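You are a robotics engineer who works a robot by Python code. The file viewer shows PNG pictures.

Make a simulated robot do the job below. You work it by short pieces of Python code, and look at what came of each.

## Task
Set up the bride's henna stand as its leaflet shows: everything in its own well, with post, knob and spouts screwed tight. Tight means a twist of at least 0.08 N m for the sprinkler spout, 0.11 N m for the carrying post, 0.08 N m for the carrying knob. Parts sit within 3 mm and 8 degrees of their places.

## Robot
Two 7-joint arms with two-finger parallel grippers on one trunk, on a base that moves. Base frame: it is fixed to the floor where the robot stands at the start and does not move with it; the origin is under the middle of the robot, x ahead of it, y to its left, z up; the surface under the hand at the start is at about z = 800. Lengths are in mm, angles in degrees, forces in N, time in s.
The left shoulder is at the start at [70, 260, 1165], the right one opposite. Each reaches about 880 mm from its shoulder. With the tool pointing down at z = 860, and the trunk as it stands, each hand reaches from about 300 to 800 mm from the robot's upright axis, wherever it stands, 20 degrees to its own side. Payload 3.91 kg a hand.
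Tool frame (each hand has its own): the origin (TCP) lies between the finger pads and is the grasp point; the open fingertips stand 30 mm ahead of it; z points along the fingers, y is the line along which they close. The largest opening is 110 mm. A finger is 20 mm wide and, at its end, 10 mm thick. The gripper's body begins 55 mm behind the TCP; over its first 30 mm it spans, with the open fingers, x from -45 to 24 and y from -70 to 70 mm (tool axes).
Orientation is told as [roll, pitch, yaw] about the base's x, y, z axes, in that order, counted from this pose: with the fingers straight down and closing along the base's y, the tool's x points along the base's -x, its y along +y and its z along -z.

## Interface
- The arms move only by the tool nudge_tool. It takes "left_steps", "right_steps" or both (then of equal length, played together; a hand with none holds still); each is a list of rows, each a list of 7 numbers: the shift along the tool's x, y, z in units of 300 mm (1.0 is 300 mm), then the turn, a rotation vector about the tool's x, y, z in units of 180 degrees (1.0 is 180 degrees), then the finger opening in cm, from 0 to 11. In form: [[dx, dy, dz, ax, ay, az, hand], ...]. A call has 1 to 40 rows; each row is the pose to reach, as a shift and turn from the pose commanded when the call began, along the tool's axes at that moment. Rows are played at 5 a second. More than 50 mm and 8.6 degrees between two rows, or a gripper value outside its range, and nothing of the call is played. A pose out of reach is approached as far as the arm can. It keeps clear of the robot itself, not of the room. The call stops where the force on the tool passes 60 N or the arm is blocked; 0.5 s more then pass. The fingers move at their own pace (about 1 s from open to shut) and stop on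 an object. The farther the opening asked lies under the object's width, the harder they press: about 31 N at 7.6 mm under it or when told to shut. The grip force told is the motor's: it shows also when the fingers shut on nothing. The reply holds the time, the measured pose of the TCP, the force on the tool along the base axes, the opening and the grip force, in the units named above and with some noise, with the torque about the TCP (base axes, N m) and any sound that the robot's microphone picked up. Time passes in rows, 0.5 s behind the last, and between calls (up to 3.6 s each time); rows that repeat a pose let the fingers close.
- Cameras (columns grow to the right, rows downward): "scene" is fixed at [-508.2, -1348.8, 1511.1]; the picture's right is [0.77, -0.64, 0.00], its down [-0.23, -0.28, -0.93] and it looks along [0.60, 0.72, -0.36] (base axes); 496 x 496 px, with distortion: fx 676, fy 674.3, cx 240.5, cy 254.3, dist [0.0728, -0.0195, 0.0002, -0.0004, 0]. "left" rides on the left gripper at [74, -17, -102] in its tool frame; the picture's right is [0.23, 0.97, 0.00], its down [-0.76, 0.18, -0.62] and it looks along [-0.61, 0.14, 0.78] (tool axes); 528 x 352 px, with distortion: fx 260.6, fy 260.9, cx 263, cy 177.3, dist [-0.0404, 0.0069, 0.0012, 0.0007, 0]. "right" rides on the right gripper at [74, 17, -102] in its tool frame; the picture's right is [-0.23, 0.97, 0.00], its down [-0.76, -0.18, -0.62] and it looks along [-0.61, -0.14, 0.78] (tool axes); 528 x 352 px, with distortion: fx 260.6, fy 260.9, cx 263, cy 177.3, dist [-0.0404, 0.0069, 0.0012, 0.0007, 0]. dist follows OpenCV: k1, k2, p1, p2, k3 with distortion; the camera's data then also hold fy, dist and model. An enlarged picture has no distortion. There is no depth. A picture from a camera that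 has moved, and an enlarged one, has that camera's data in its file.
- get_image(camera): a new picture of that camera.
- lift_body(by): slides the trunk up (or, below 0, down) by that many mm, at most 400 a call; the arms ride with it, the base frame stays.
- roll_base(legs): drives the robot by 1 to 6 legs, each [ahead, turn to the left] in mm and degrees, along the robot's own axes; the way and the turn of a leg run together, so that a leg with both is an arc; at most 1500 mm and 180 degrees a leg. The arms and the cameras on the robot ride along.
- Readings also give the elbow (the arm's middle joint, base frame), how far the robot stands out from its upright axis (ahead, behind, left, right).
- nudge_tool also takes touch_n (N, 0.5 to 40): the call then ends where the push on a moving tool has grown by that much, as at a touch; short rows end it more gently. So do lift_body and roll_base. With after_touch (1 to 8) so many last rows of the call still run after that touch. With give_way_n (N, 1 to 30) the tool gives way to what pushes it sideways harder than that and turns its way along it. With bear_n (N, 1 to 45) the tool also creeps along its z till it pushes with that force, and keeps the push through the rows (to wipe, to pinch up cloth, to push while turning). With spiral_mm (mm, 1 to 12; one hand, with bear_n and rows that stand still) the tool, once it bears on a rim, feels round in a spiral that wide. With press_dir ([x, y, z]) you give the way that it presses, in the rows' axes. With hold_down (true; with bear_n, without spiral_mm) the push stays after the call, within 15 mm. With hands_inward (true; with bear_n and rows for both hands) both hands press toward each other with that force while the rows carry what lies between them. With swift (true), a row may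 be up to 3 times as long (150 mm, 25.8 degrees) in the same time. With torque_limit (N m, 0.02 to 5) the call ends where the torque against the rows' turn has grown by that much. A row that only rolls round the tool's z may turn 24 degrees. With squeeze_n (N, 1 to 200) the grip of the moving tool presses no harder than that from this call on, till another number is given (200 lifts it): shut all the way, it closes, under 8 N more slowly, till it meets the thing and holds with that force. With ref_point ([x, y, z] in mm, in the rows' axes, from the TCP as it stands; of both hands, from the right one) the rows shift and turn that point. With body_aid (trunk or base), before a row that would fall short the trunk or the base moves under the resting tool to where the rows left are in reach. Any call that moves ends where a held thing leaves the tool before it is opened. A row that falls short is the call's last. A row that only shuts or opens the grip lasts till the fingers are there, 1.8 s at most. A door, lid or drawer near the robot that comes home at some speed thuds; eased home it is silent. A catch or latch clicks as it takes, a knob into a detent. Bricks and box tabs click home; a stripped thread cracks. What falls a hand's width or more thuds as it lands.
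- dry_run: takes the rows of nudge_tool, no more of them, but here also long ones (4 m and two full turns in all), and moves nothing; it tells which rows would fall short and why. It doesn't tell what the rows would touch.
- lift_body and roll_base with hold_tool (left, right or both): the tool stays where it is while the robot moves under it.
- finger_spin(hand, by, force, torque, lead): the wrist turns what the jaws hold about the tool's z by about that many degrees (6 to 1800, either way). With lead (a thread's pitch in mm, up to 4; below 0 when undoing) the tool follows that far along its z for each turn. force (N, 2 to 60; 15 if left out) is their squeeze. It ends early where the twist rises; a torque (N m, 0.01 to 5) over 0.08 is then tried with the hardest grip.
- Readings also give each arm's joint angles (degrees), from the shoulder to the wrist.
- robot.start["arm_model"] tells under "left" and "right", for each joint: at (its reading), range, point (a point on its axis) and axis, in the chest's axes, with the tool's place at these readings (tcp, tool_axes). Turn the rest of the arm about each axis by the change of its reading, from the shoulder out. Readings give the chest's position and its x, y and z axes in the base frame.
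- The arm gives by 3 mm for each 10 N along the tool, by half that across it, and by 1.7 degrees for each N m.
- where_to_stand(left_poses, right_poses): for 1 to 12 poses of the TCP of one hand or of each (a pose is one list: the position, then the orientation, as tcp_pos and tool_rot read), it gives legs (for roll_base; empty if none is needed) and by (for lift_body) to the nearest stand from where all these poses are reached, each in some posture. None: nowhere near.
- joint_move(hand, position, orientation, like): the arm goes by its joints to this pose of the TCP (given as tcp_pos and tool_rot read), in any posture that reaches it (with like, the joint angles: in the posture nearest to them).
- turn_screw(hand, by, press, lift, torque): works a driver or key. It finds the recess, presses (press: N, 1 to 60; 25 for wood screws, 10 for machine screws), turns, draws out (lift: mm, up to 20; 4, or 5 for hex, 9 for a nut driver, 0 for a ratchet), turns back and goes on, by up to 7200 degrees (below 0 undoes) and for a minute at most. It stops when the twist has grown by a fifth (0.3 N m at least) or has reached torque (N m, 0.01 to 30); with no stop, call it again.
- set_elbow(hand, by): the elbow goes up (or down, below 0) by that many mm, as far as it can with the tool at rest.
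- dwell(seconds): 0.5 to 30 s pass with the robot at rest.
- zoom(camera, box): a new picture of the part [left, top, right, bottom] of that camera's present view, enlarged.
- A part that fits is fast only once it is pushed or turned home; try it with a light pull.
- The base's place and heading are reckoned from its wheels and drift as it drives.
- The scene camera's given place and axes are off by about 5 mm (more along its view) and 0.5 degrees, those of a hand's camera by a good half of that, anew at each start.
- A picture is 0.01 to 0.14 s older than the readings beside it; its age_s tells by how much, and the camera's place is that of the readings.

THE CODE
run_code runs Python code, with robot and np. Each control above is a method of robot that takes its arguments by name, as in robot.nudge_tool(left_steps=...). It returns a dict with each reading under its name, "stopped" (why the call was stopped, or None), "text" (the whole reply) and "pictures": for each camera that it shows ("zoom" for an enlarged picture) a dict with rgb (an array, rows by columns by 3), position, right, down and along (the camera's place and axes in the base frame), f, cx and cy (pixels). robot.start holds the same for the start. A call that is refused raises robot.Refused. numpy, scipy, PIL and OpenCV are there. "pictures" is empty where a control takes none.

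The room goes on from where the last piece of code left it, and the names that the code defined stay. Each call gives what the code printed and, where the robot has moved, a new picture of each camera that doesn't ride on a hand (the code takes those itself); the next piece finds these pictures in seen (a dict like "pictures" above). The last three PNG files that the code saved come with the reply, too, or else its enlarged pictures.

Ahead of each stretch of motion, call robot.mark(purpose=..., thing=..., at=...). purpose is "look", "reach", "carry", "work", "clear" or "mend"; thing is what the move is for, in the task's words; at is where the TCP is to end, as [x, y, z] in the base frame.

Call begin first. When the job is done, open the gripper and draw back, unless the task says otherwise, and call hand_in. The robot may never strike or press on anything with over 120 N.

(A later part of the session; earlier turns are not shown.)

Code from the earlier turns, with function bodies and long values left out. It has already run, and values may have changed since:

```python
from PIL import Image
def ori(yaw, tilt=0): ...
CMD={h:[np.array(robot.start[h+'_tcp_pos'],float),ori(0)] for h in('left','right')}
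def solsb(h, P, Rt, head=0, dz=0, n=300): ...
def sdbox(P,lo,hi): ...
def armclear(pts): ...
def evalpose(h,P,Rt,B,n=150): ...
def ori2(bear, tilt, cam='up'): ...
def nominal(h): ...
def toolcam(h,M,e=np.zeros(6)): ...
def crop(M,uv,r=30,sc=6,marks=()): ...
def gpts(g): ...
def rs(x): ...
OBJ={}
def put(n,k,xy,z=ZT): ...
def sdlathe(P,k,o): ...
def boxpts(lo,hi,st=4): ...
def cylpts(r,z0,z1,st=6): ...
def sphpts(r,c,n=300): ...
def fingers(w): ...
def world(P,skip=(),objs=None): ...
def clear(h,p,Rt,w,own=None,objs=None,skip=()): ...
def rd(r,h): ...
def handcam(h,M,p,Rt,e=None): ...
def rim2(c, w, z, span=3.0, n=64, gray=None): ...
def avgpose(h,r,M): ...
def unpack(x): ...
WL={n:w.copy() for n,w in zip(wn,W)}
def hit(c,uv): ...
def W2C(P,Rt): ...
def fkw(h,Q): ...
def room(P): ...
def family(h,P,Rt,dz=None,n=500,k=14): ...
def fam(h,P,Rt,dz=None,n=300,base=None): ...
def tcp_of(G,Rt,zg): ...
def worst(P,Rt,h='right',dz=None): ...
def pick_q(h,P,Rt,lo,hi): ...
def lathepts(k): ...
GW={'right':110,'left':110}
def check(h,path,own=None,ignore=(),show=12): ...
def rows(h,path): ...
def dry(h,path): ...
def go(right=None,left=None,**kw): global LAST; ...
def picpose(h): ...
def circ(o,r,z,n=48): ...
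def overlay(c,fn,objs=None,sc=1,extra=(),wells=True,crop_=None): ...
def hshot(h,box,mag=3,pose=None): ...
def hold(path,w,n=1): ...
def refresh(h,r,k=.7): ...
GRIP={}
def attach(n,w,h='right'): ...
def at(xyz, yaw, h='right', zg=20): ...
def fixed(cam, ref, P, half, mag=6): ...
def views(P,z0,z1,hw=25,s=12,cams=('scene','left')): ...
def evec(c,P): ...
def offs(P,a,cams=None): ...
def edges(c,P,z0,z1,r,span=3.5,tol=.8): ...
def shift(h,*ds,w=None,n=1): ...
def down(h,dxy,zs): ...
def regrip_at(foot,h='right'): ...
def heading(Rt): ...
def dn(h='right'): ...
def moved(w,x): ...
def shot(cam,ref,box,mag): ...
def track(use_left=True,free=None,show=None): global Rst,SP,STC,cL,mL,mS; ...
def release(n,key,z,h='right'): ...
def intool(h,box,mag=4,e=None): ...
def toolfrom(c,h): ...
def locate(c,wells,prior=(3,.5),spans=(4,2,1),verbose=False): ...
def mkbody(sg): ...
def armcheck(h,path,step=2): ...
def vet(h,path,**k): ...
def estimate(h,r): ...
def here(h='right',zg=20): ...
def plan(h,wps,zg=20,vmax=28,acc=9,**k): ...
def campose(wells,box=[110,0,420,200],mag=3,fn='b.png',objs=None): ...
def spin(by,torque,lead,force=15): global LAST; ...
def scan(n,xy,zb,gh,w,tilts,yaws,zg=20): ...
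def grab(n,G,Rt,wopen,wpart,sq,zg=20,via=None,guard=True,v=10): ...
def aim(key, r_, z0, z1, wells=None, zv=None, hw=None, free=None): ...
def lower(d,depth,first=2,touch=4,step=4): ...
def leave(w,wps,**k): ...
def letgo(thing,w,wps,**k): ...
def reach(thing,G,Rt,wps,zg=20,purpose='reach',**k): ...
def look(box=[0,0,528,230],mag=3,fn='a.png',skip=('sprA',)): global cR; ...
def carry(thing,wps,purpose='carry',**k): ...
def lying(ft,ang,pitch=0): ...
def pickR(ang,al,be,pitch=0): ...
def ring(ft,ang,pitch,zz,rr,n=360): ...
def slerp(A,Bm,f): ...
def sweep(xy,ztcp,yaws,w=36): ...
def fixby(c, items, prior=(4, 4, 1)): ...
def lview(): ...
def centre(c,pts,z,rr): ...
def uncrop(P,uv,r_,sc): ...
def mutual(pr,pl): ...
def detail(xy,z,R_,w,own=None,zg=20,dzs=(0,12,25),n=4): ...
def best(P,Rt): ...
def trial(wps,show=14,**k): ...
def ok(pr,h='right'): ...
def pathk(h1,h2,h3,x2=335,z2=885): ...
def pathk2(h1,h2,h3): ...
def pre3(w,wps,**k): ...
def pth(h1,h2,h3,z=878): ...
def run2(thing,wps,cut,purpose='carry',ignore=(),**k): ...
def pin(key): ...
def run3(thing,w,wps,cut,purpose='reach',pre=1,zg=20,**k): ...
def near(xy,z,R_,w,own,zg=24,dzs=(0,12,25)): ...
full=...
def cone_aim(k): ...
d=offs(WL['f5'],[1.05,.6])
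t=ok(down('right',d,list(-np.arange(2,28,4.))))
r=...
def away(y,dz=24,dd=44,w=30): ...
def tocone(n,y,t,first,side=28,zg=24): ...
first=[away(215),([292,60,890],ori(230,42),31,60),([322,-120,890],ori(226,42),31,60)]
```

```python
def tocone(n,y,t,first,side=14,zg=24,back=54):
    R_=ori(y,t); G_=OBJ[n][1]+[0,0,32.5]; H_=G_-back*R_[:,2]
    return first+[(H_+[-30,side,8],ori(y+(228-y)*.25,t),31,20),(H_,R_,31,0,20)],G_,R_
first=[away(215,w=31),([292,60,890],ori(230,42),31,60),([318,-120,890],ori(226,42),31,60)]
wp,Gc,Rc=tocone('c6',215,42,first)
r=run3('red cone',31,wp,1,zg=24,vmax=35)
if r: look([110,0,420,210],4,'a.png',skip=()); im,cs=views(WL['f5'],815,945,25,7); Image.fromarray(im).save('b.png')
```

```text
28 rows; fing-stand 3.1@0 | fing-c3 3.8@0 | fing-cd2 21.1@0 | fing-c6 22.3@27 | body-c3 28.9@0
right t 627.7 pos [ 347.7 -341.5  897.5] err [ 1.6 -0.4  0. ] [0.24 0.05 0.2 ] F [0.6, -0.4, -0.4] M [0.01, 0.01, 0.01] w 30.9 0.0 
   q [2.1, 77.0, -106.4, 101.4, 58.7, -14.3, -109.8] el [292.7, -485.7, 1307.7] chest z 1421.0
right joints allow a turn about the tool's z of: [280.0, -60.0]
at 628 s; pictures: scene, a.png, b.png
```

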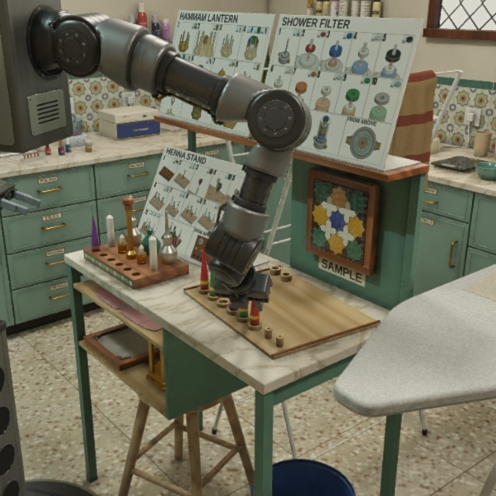

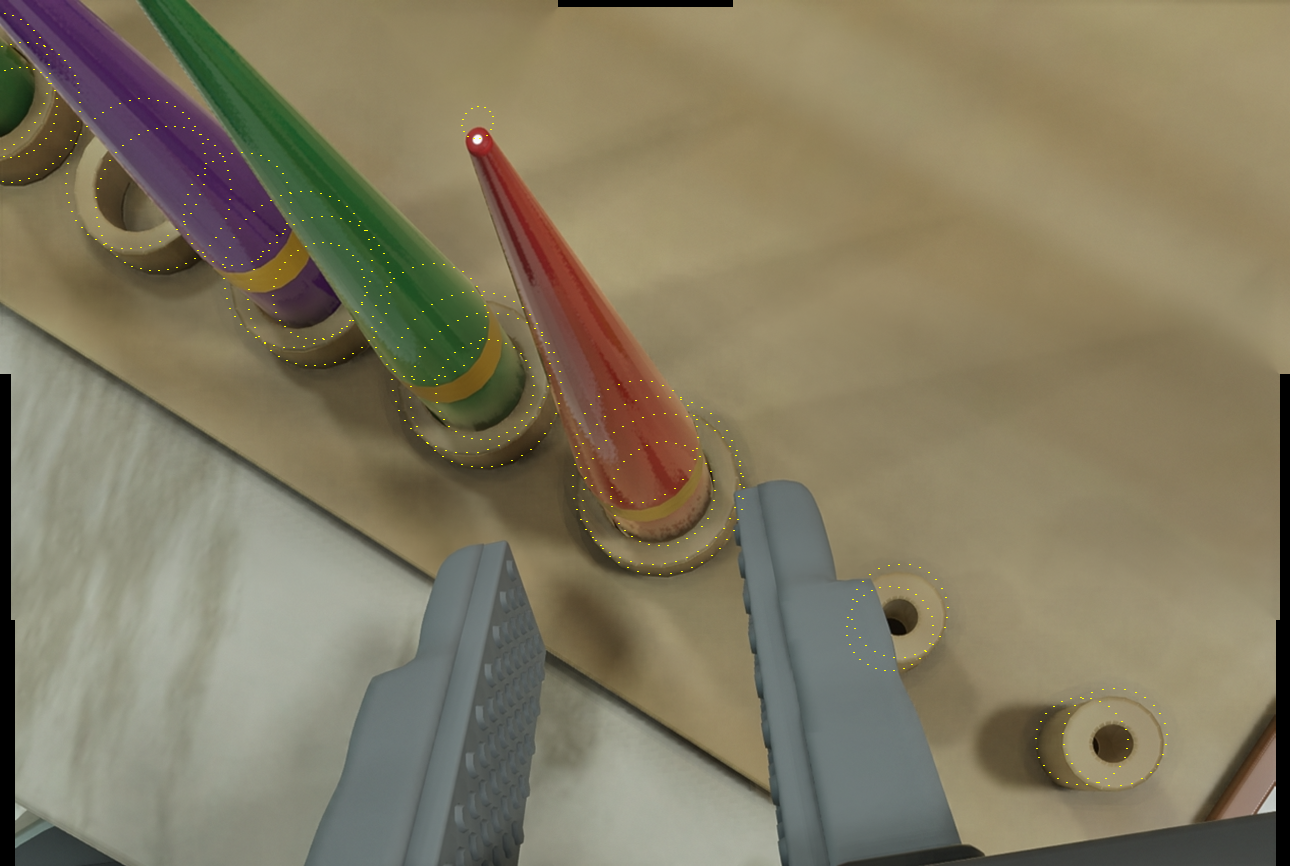

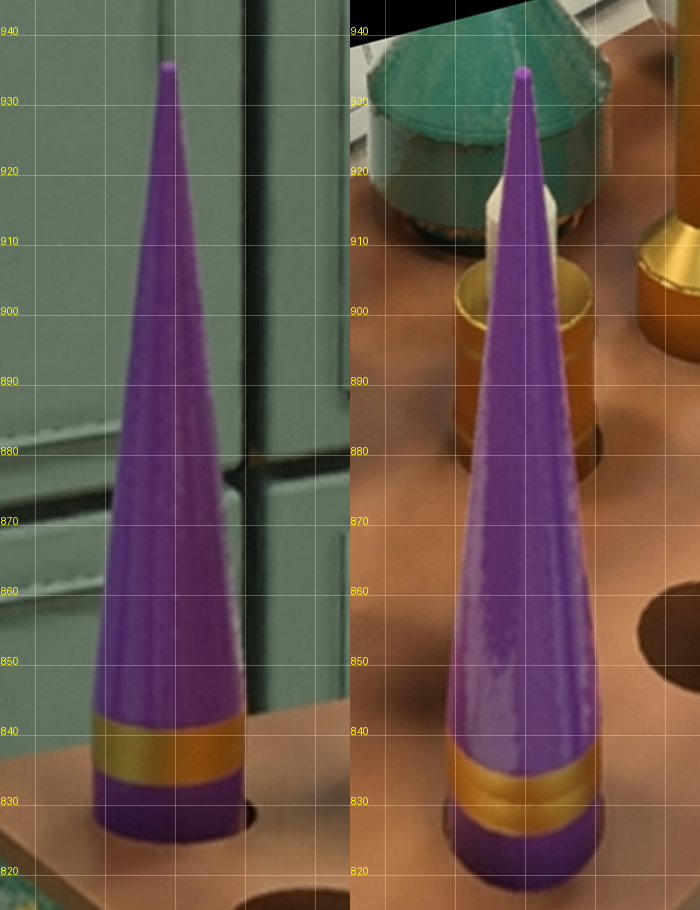

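```python
def take(n,Gc,Rc,fwd=-.8):
    f=Rc[:,2].copy(); f[2]=0; f/=np.linalg.norm(f)
    t=ok(plan('right',[(Gc,Rc,GW['right'],0,12)],zg=24))
    if t!='OK': print(t); return False
    OBJ[n][1]=OBJ[n][1]+fwd*f
    r=grab(n,Gc+fwd*f,Rc,GW['right'],21,12,zg=24,v=12)
    return (not r['stopped']) and 20<r['right_grip_width']<22.5
def conepath(n,k,y0,y1,mid=True):
    w=WL[k][:2]; f0=OBJ[n][1].copy(); hv=np.array([np.cos(np.radians(y0)),np.sin(np.radians(y0)),0])
    wp=[(*at(f0+[0,0,22],y0),0,8,9),(*at(np.r_[f0[0]-66,f0[1]+max(hv[1]*30,-14)+8,845],y0+(226-y0)*.2),0,24,20)]
    if f0[1]<-200: wp+=[(*at([322,-110,852],226),0,50)]
    if w[1]>150: wp+=[(*at([298,45,858],232),0,50),(*at([w[0]-24,w[1]-55,855],y1),0,25)]
    else: wp+=[(*at([w[0]-20,w[1]-65,856],y1),0,30)]
    wp+=[(*at([w[0]-8,w[1]-12,850],y1),0,9,22),(*at([*w,846],y1),0,5,12),(*at([*w,835],y1),0,0,6)]
    return wp
if take('c6',Gc,Rc):
    full=conepath('c6','f4',215,229)
    r=run2('red cone',full,3,ignore=('hc6',),vmax=35)
    if r: d=aim('f4',10.9,838,848,zv=(817,880),hw=22)
```

```text
6 rows; fing-c6 4.5@4 | fing-c5 10.9@5 | fing-hc6 11.3@5 | fing-hs1 21.2@5 | fing-hc5 21.2@5 | fing-tray 21.3@5 | fing-table 27.3@5
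right t 630.3 pos [ 372.7 -321.3  855.3] err [-2.3 -0.4 -2. ] [0.24 0.05 0.  ] F [-0.3, 0.8, 0.2] M [0.0, 0.01, 0.03] w 30.9 0.0 
   q [7.4, 71.3, -106.9, 93.3, 53.3, -15.9, -104.8] el [298.6, -464.4, 1274.0] chest z 1420.7
right joints allow a turn about the tool's z of: [280.0, -70.0]
right t 631.4 pos [ 372.3 -321.4  855.3] err [-2.7 -0.5 -2. ] [ 0.18  0.   -0.17] F [-0.5, -1.3, 0.1] M [0.01, -0.01, -0.04] w 20.9 11.7 
   q [7.4, 71.3, -106.8, 93.2, 53.4, -15.8, -104.7] el [300.8, -467.7, 1273.0] chest z 1420.7
right joints allow a turn about the tool's z of: [280.0, -70.0]
foot in tool [-21.02   0.    48.05]
30 rows; load-stand 6.1@29 | load-tray 6.8@0 | load-table 12.8@0 | fing-c5 14.1@0 | fing-c3 15.4@29 | fing-hc6 17.6@0 | load-hc5 18.3@0 | fing-k1 21.1@29 | body-post 21.7@28 | load-c3 22.0@28 | fing-st1 24.2@29 | load-c5 24.3@0 | body-knob 24.8@27 | fing-stand 26.8@29 | fing-hc5 27.1@0 | fing-hs1 27.3@0 | fing-tray 27.6@0 | load-k1 29.9@28
right t 637.8 pos [307.3 242.2 883.1] err [-1.3 -1.5 -1.7] [ 0.08 -0.02 -0.33] F [0.0, -0.3, -0.8] M [0.0, 0.01, 0.01] w 21.1 11.7 
   q [26.0, 15.5, -81.4, 90.1, 21.5, -60.0, -131.4] el [281.6, -147.5, 1087.9] chest z 1421.4
right joints allow a turn about the tool's z of: [120.0, -150.0]
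stand [ 0.64 -0.86 -0.15] left cam [ 0.31 -0.29 -0.02  0.04 -0.03 -0.05] med 0.25
edges [(0.75, 10.4), (-0.85, 10.75)] offset xy [0.93 0.17]
at 638 s; pictures: scene, a.png
```

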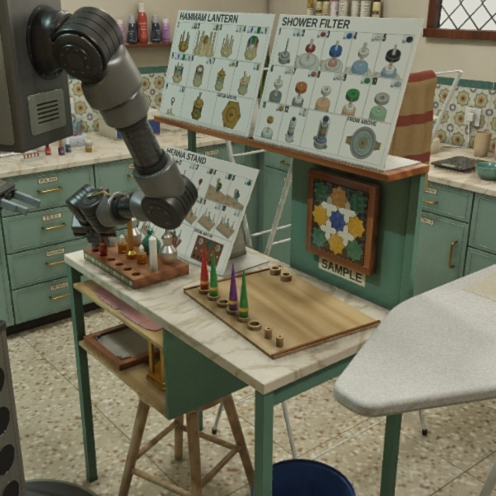

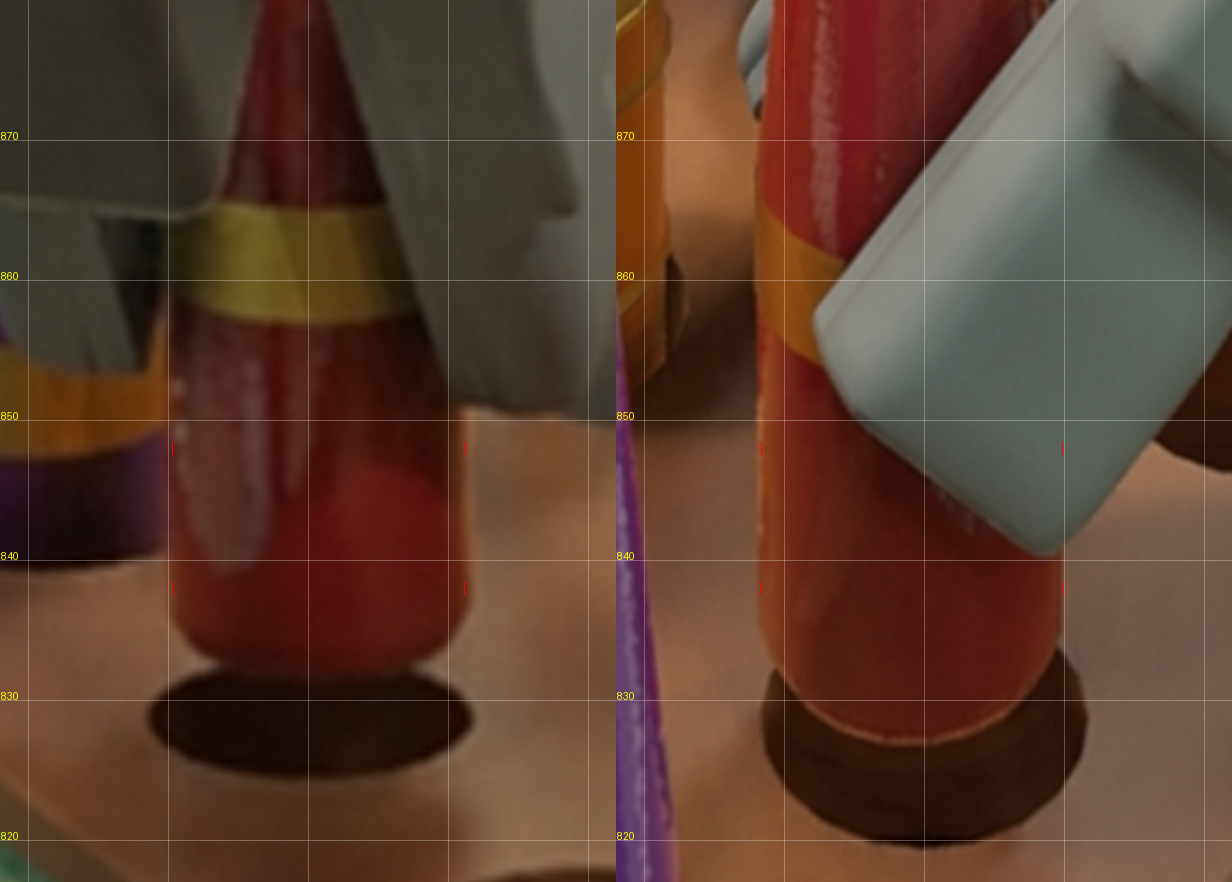

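```python
def put(k,d,depth=24):
    t=ok(down('right',d,list(-np.arange(2,28,4.))))
    if t!='OK': print(t); return None
    r=lower(d,depth,touch=3.5)
    print(CMD['right'][0]+CMD['right'][1]@GRIP['right']['b'])
    im,cs=views(WL[k],815,945,25,7); Image.fromarray(im).save('a.png'); return r
d=offs(WL['f4'],[.9,-.95]); print(d); r=put('f4',d)
```

```text
[1.08 0.13]
right t 640.4 pos [306.2 240.8 859.3] err [-1.4 -2.9  2.3] [ 0.13  0.03 -0.17] F [-0.3, -1.2, 0.4] M [0.04, -0.04, 0.02] w 21.1 12.0 
   q [25.3, 14.5, -82.2, 85.4, 21.5, -56.1, -130.2] el [276.4, -147.1, 1085.2] chest z 1421.4
right joints allow a turn about the tool's z of: [130.0, -150.0]
stopped in row 9 (right hand): the force on the tool changed by as much as was asked; the commanded pose now lies on the row's line, as far along as the tool got
went down about 25.0 of 24
[318.44 256.19 809.24]
at 640 s; pictures: scene, a.png
```

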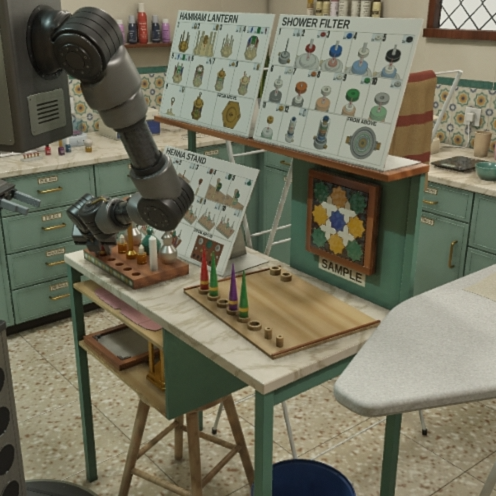

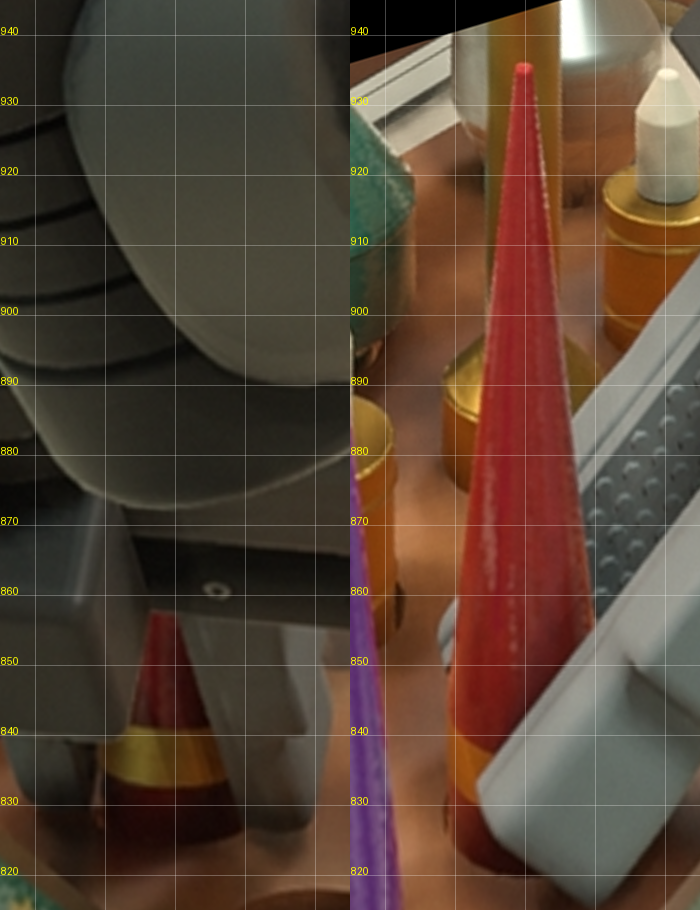

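```python
release('c6','f4',811)
def tocone(n,y,t,first,side=14,zg=24,back=54):
    R_=ori(y,t); G_=OBJ[n][1]+[0,0,33.5]; H_=G_-back*R_[:,2]
    return first+[(H_+[-30,side,8],ori(y+(228-y)*.25,t),31,20),(H_,R_,31,0,20)],G_,R_
first=[away(229,w=31),([292,50,890],ori(230,42),31,60),([318,-120,890],ori(226,42),31,60)]
wp,Gc,Rc=tocone('c5',215,42,first)
r=run3('green cone',31,wp,1,zg=24,vmax=35)
if r: look([110,0,420,210],4,'a.png',skip=()); im,cs=views(WL['f4'],815,945,25,7); Image.fromarray(im).save('b.png')
```

```text
24 rows; fing-stand 1.1@0 | fing-c6 3.8@1 | fing-c3 12.3@0 | fing-k1 14.0@0 | fing-c5 22.4@23 | body-post 22.7@0 | fing-st1 24.3@0 | body-knob 27.7@0 | fing-table 29.0@0
right t 645.9 pos [ 352.7 -297.5  901.1] err [ 1.1 -2.   2.6] [-0.   0.   0.2] F [0.6, 1.0, -0.1] M [-0.02, 0.02, -0.01] w 31.1 0.1 
   q [8.0, 75.7, -108.2, 107.3, 56.9, -20.4, -114.4] el [301.1, -478.2, 1299.7] chest z 1420.5
right joints allow a turn about the tool's z of: [290.0, -60.0]
at 646 s; pictures: scene, a.png, b.png
```

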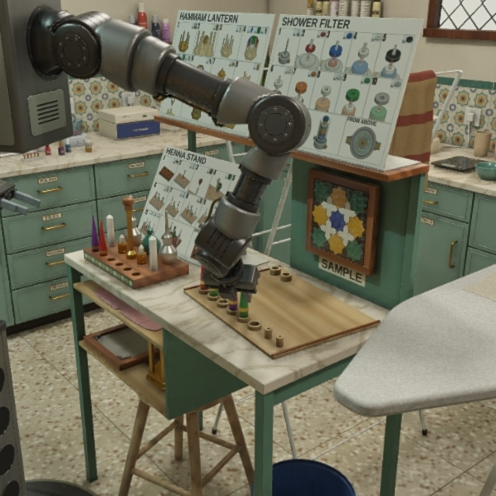

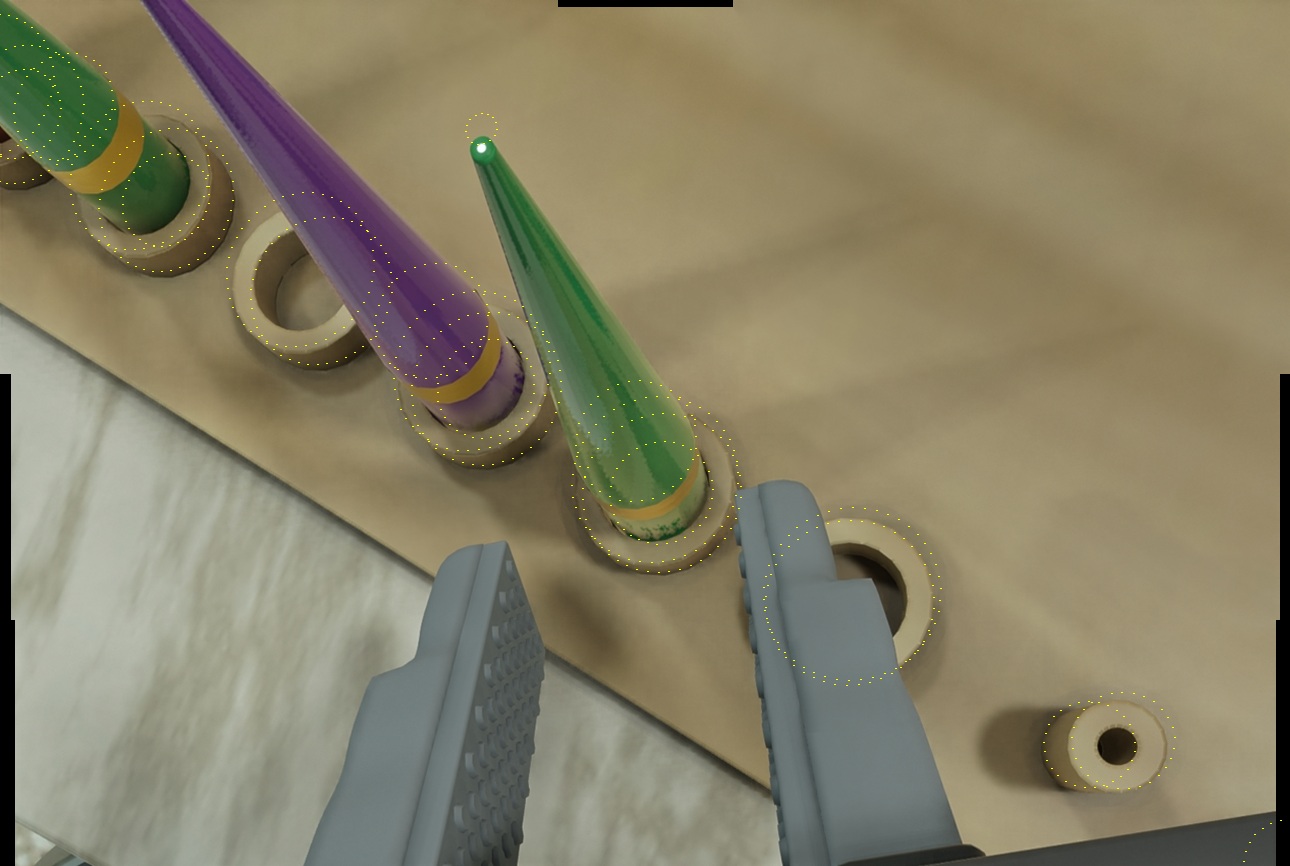

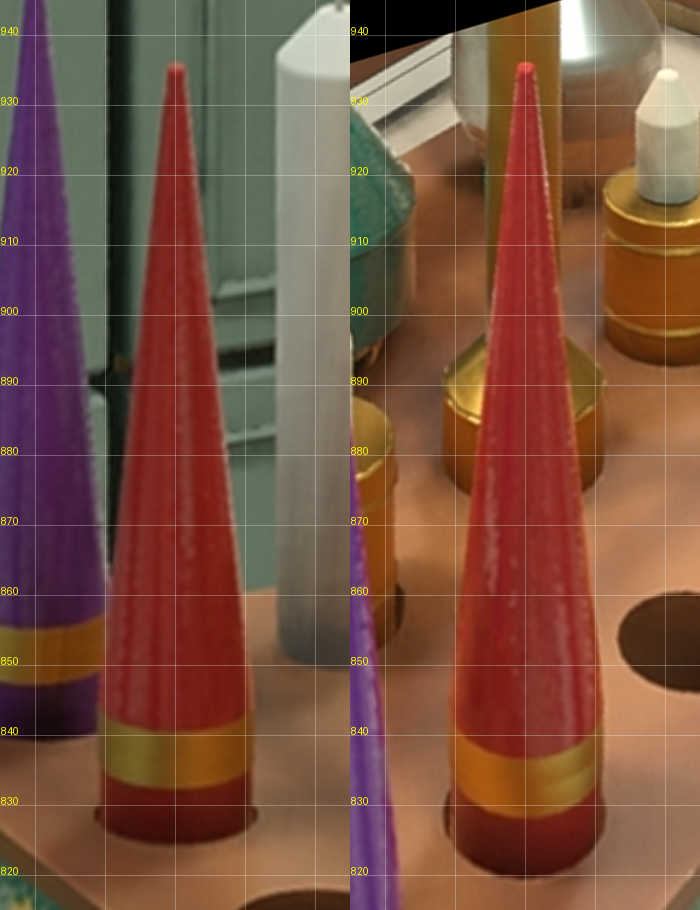

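```python
if take('c5',Gc,Rc):
    full=conepath('c5','f3',215,227)
    r=run2('green cone',full,3,ignore=('hc5',),vmax=34)
    if r: d=aim('f3',10.9,837,845,zv=(817,880),hw=22)
```

```text
6 rows; fing-c5 4.5@4 | fing-c4 11.1@5 | fing-hc5 12.3@5 | fing-hc6 16.4@5 | fing-hc4 22.1@5 | fing-tray 22.3@5 | fing-table 28.3@5
right t 648.5 pos [ 381.8 -277.3  857.7] err [ 1.3 -2.  -0.6] [-0.   0.   0.2] F [0.2, -0.4, 0.5] M [0.0, -0.01, 0.02] w 31.1 0.1 
   q [11.1, 70.2, -105.4, 98.2, 49.8, -20.9, -108.6] el [307.5, -458.8, 1268.4] chest z 1420.5
right joints allow a turn about the tool's z of: [280.0, -60.0]
right t 649.7 pos [ 381.7 -277.4  857.7] err [ 1.2 -2.1 -0.6] [-0.   0.   0.2] F [-1.1, 0.4, 0.2] M [-0.02, -0.03, 0.03] w 21.1 11.5 
   q [11.0, 70.2, -105.4, 98.1, 49.9, -20.8, -108.6] el [307.9, -458.2, 1267.7] chest z 1420.5
right joints allow a turn about the tool's z of: [280.0, -60.0]
foot in tool [-22.17  -0.    48.54]
28 rows; load-stand 6.1@27 | load-tray 6.8@0 | load-table 12.8@0 | fing-c4 14.3@0 | fing-c6 14.4@27 | load-hc6 17.2@0 | fing-hc5 18.7@0 | load-hc4 18.9@1 | load-c6 22.0@26 | fing-hc6 22.6@0 | body-knob 24.2@27 | fing-post 24.7@26 | load-c4 24.8@1 | fing-hc4 27.9@0 | fing-stand 28.0@27 | load-post 28.5@26 | fing-tray 28.7@0
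right t 655.7 pos [308.7 199.4 885.5] err [ 0.8 -1.2 -0.4] [-0.16  0.43  0.13] F [-0.1, -0.5, -0.5] M [-0.01, 0.03, -0.02] w 21.1 11.2 
   q [24.4, 20.7, -83.8, 96.5, 28.1, -61.6, -134.0] el [286.8, -183.8, 1090.1] chest z 1422.3
right joints allow a turn about the tool's z of: [150.0, -160.0]
stand [ 0.67 -0.87 -0.18] left cam [-0.07 -0.25 -0.07  0.01 -0.03  0.01] med 0.24
edges [(1.6, 10.45), (-1.7, 10.55)] offset xy [1.89 0.17]
at 656 s; pictures: scene, a.png
```

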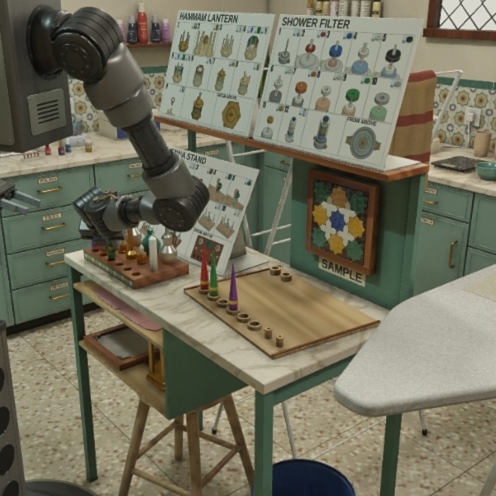

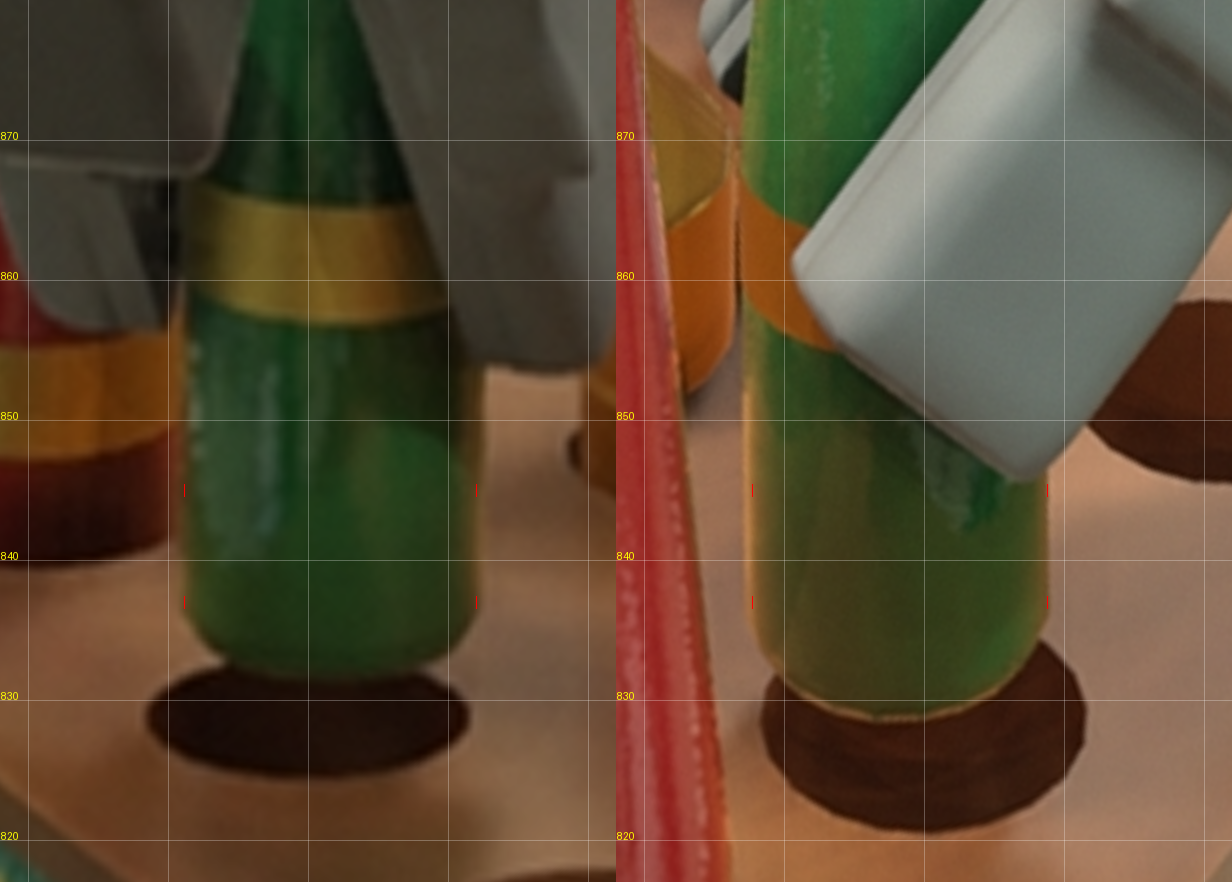

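```python
d=offs(WL['f3'],[1.6,-1.95])*.85; print(d); r=put('f3',d)
ob=OBJ['c5'][1].copy(); OBJ['c5'][1]=np.r_[WL['f3'][:2],811]
print(' '.join(f'{y}:'+near(OBJ['c2'][1],840.5,ori(y,42),31,'c2') for y in (175,180,185,190,195,205,215)))
```

```text
[1.72 0.36]
right t 657.4 pos [308.  200.3 878.6] err [ 1.3  0.2 19.6] [-0.06  0.26  0.05] F [-0.4, 0.0, -0.7] M [-0.02, 0.01, -0.01] w 21.1 12.0 
   q [24.2, 20.3, -84.1, 95.0, 28.1, -60.5, -133.5] el [285.2, -183.4, 1089.1] chest z 1422.3
right joints allow a turn about the tool's z of: [150.0, -150.0]
stopped in row 6 (right hand): the force on the tool changed by as much as was asked; the commanded pose now lies on the row's line, as far along as the tool got
went down about 8.1 of 24
[317.49 211.74 826.94]
175:9fc1 180:9fc1 185:8fc1 190:8fc1 195:7fc1 205:8fc1 215:4bc4
at 657 s; pictures: scene, a.png
```

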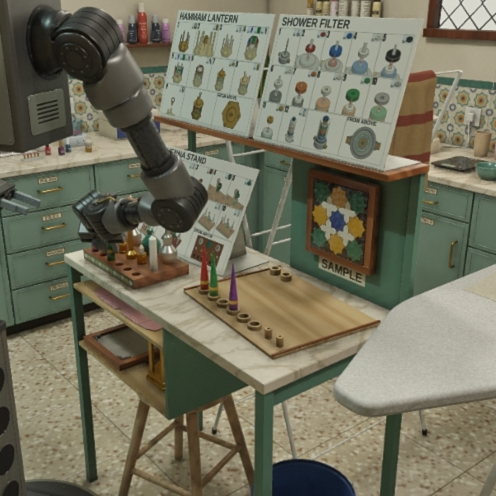

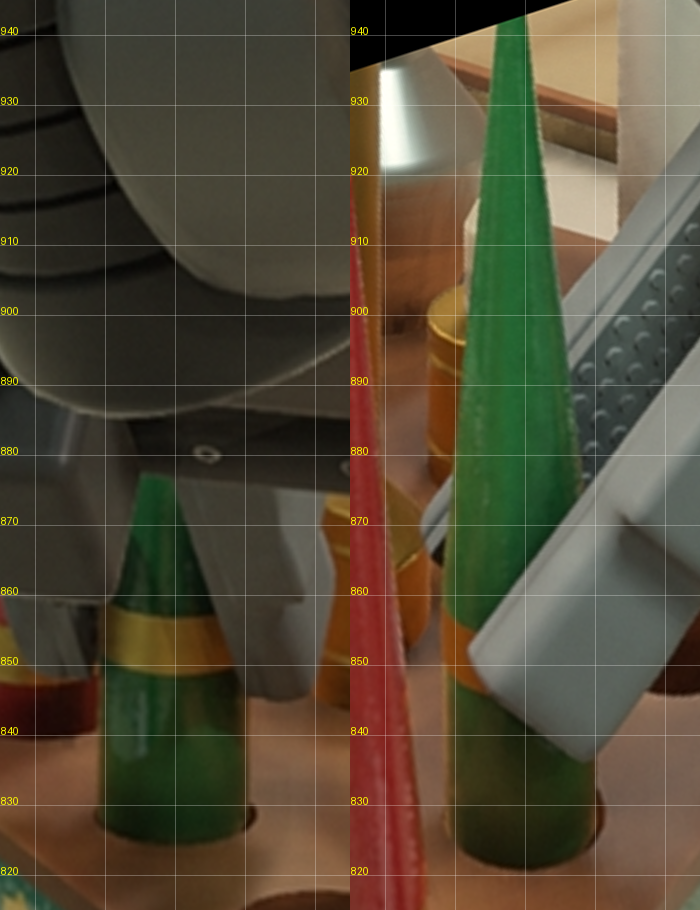

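```python
OBJ['c5'][1]=ob
d=aim('f3',10.9,829,836,zv=(817,870),hw=20)
```

```text
stand [ 0.64 -0.87 -0.16] left cam [-0.32  0.21  0.1   0.01 -0.06 -0.01] med 0.29
edges [(-0.2, 10.8), (-0.45, 10.65)] offset xy [0.12 0.66]
at 657 s; pictures: a.png
```

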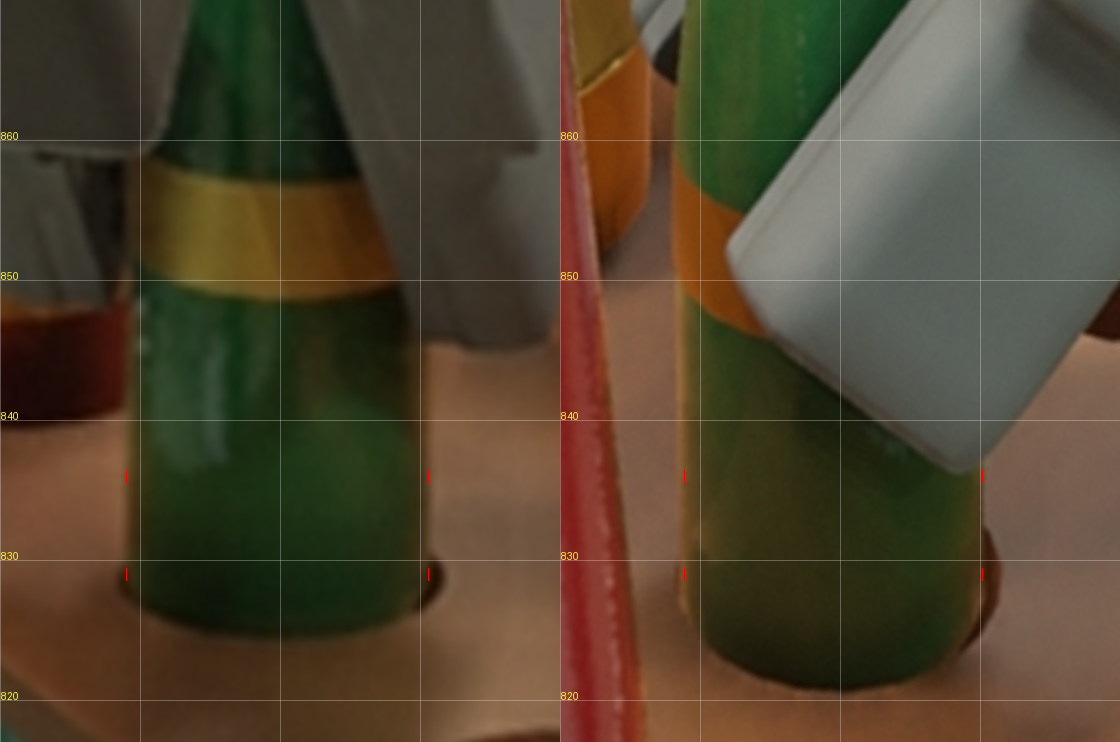

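```python
r=put('f3',np.array([.2,.8]),16)
```

```text
right t 659.5 pos [306.  198.5 862.8] err [-0.5 -0.8  3.9] [0.02 0.19 0.05] F [0.2, -0.2, 0.3] M [0.0, -0.03, 0.01] w 21.1 11.0 
   q [23.6, 19.7, -84.4, 91.9, 27.7, -57.9, -132.5] el [278.0, -180.4, 1086.4] chest z 1422.2
right joints allow a turn about the tool's z of: [150.0, -150.0]
stopped in row 7 (right hand): the force on the tool changed by as much as was asked; the commanded pose now lies on the row's line, as far along as the tool got
went down about 15.4 of 16
[317.29 210.94 811.54]
at 660 s; pictures: scene, a.png
```

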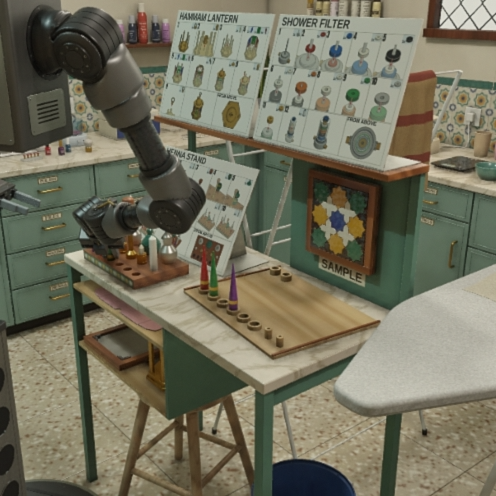

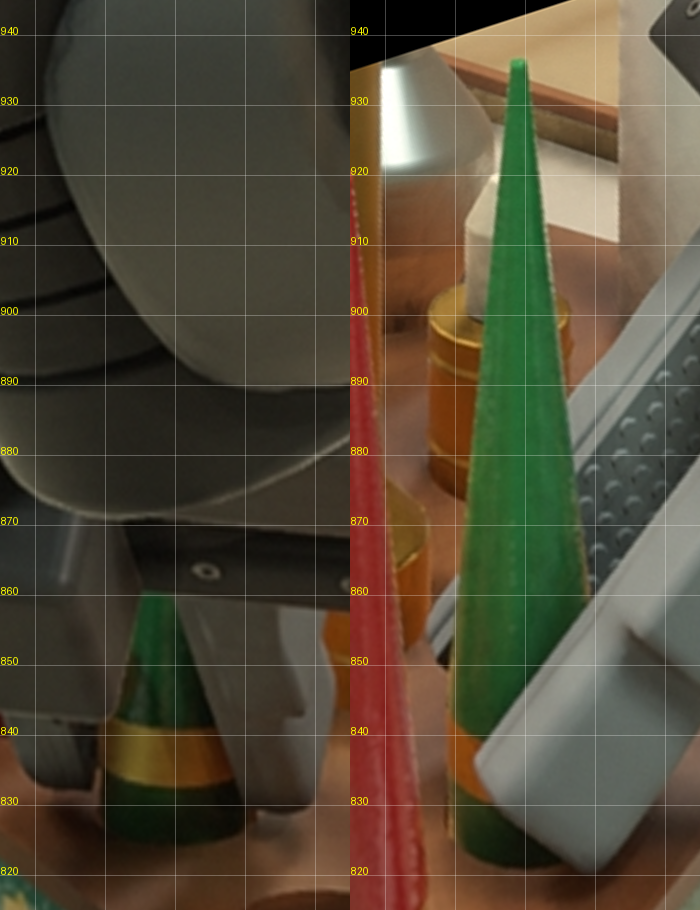

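```python
release('c5','f3',811)
first=[away(227,w=31),([296,30,890],ori(224,42),31,60)]
wp,Gc,Rc=tocone('c2',192,42,first,side=18)
print(detail(OBJ['c2'][1],840.5,Rc,31,'c2',zg=24))
pr=pre3(31,wp+[(Gc,Rc,31,0,12)],zg=24,vmax=32)
r=run3('second green cone',31,wp,1,zg=24,vmax=32)
if r: look([110,0,420,210],4,'a.png',skip=()); im,cs=views(WL['f3'],815,945,25,7); Image.fromarray(im).save('b.png')
```

```text
f-c1 7 f-hc2 12 f-hc3 13 f-hc1 15
29 rows; fing-c5 4.2@0 | fing-c2 4.5@27 | fing-stand 4.5@0 | fing-c1 7.4@28 | fing-hc2 12.3@28 | fing-c6 12.4@0 | fing-hc3 13.1@28 | fing-post 13.2@0 | fing-hc1 15.1@28 | fing-tray 22.3@28 | body-knob 23.0@0 | fing-stud 24.5@0 | body-c4 25.8@28 | fing-table 28.3@28 | body-c2 31.7@28 | body-c5 33.3@0 | body-post 33.4@0 | fing-k1 34.6@0
arm (joint margin/room): 0:44/130 4:42/121 8:20/139 12:15/112 16:20/204 20:24/196 24:29/168 28:37/132
OK
23 rows; fing-c5 4.2@0 | fing-stand 4.5@0 | fing-c6 12.4@0 | fing-post 13.2@0 | fing-c2 22.4@22 | body-knob 23.0@0 | fing-stud 24.5@0
right t 664.9 pos [ 360.2 -141.7  895.4] err [-0.3 -2.  -3.1] [ 0.33 -0.14 -0.13] F [0.0, -0.3, -0.1] M [-0.01, 0.03, 0.03] w 31.1 0.1 
   q [-1.3, 50.6, -77.8, 115.9, 69.6, -54.5, -139.6] el [248.6, -407.9, 1159.3] chest z 1422.7
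right joints allow a turn about the tool's z of: [340.0, -30.0]
at 665 s; pictures: scene, a.png, b.png
```

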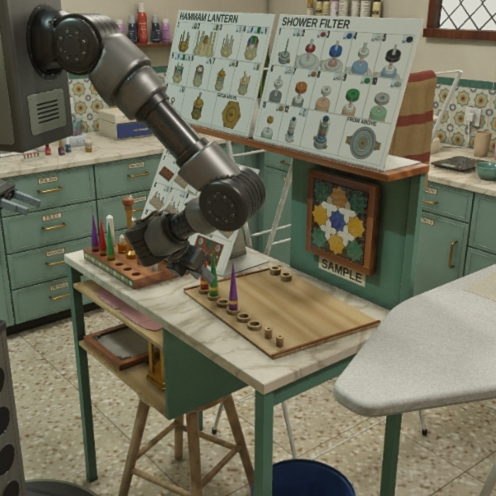

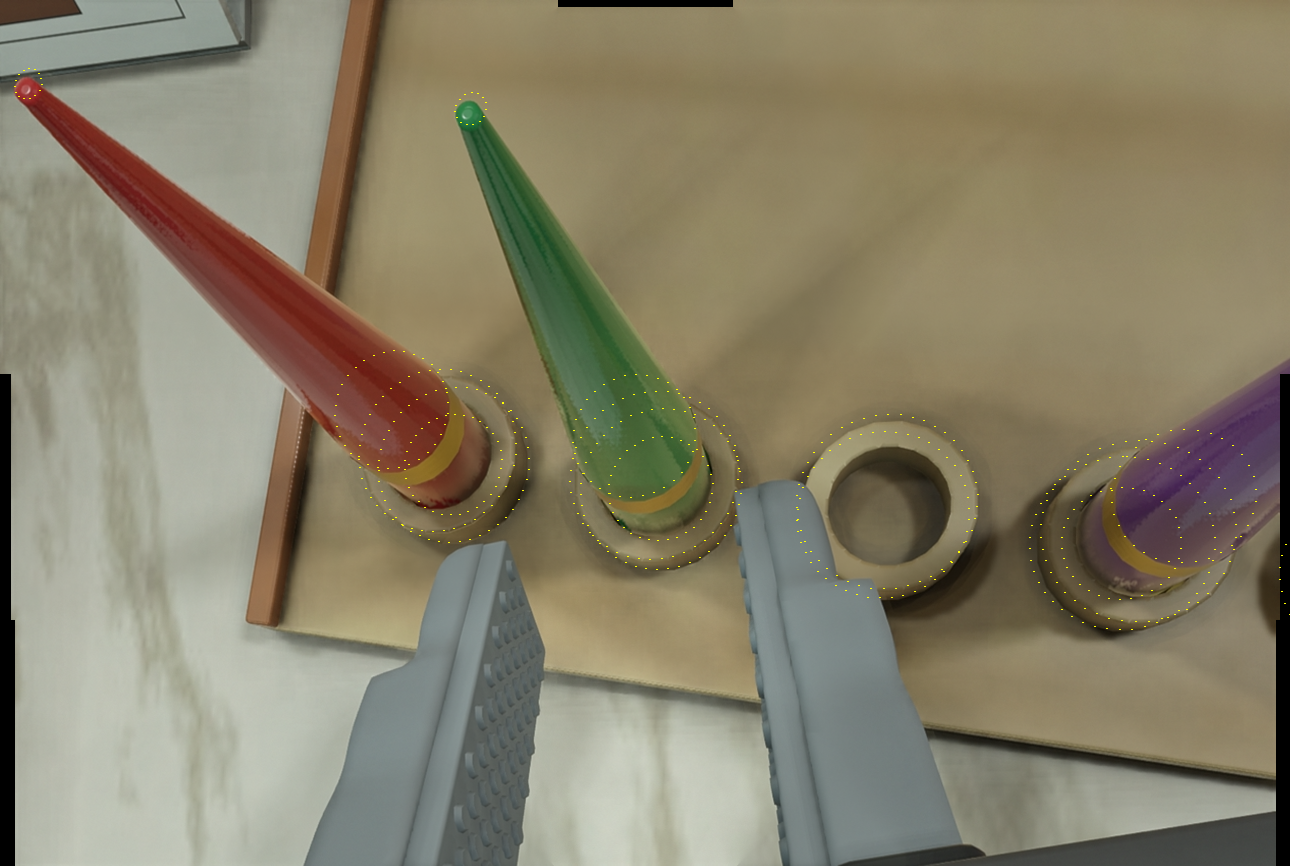

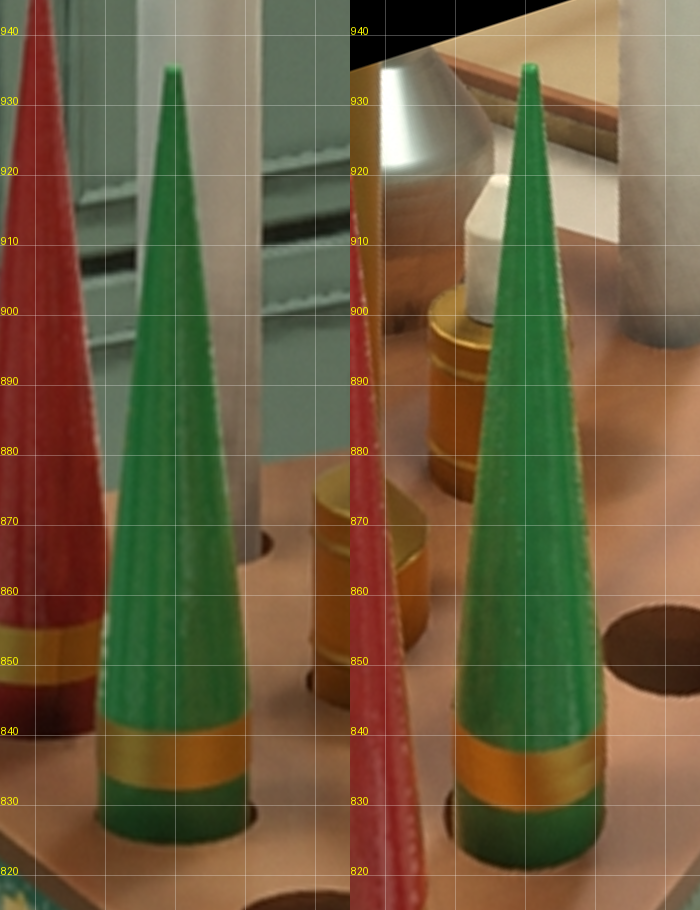

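```python
if take('c2',Gc,Rc,fwd=-.4):
    full=conepath('c2','f2',192,230)
    r=run2('second green cone',full,3,ignore=('hc2',),vmax=32)
    if r: d=aim('f2',10.9,837,845,zv=(817,880),hw=22)
```

```text
6 rows; fing-c2 4.5@4 | fing-c1 7.5@5 | fing-hc2 12.3@5 | fing-hc3 13.0@5 | fing-hc1 15.3@5 | fing-tray 22.3@5 | body-c4 25.9@5 | fing-table 28.3@5
right t 667.4 pos [ 396.1 -133.1  856.9] err [ 0.6 -0.9 -1.4] [-0.06  0.29 -0.1 ] F [-0.2, 0.5, -0.7] M [0.03, -0.02, -0.02] w 31.1 0.1 
   q [3.0, 50.7, -76.2, 105.8, 51.1, -53.9, -121.8] el [268.3, -397.9, 1161.4] chest z 1422.7
right joints allow a turn about the tool's z of: [350.0, -60.0]
right t 668.5 pos [ 395.7 -132.6  856.9] err [ 0.2 -0.4 -1.4] [-0.02  0.1  -0.1 ] F [0.3, 0.3, 0.0] M [-0.03, -0.06, 0.0] w 20.8 11.1 
   q [3.0, 50.6, -76.2, 105.7, 51.3, -54.0, -122.0] el [267.0, -396.3, 1162.8] chest z 1422.7
right joints allow a turn about the tool's z of: [350.0, -60.0]
foot in tool [-22.01   0.    48.38]
28 rows; load-stand 6.1@27 | load-tray 6.9@0 | fing-c1 12.8@0 | load-table 12.9@0 | fing-c5 15.2@27 | load-hc1 18.0@0 | load-hc3 18.0@1 | fing-hc2 18.6@0 | fing-hc3 20.6@0 | load-c5 22.0@26 | fing-hc1 22.4@0 | load-c1 24.0@0 | body-c4 26.8@0 | fing-k2 26.9@27 | fing-stand 27.8@27 | fing-tray 28.6@0 | load-post 28.6@26
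right t 674.5 pos [307.6 155.4 884.8] err [-0.5 -0.7 -0.9] [-0.05  0.   -0.07] F [0.9, 1.0, -0.1] M [0.01, 0.0, -0.01] w 20.8 11.3 
   q [18.1, 26.4, -79.0, 102.3, 28.9, -57.7, -141.4] el [274.5, -234.4, 1087.1] chest z 1422.5
right joints allow a turn about the tool's z of: [180.0, -120.0]
stand [ 0.67 -0.85 -0.17] left cam [ 0.17 -0.14 -0.    0.    0.06  0.01] med 0.19
edges [(0.25, 10.45), (-0.3, 10.65)] offset xy [0.31 0.05]
at 674 s; pictures: scene, a.png
```

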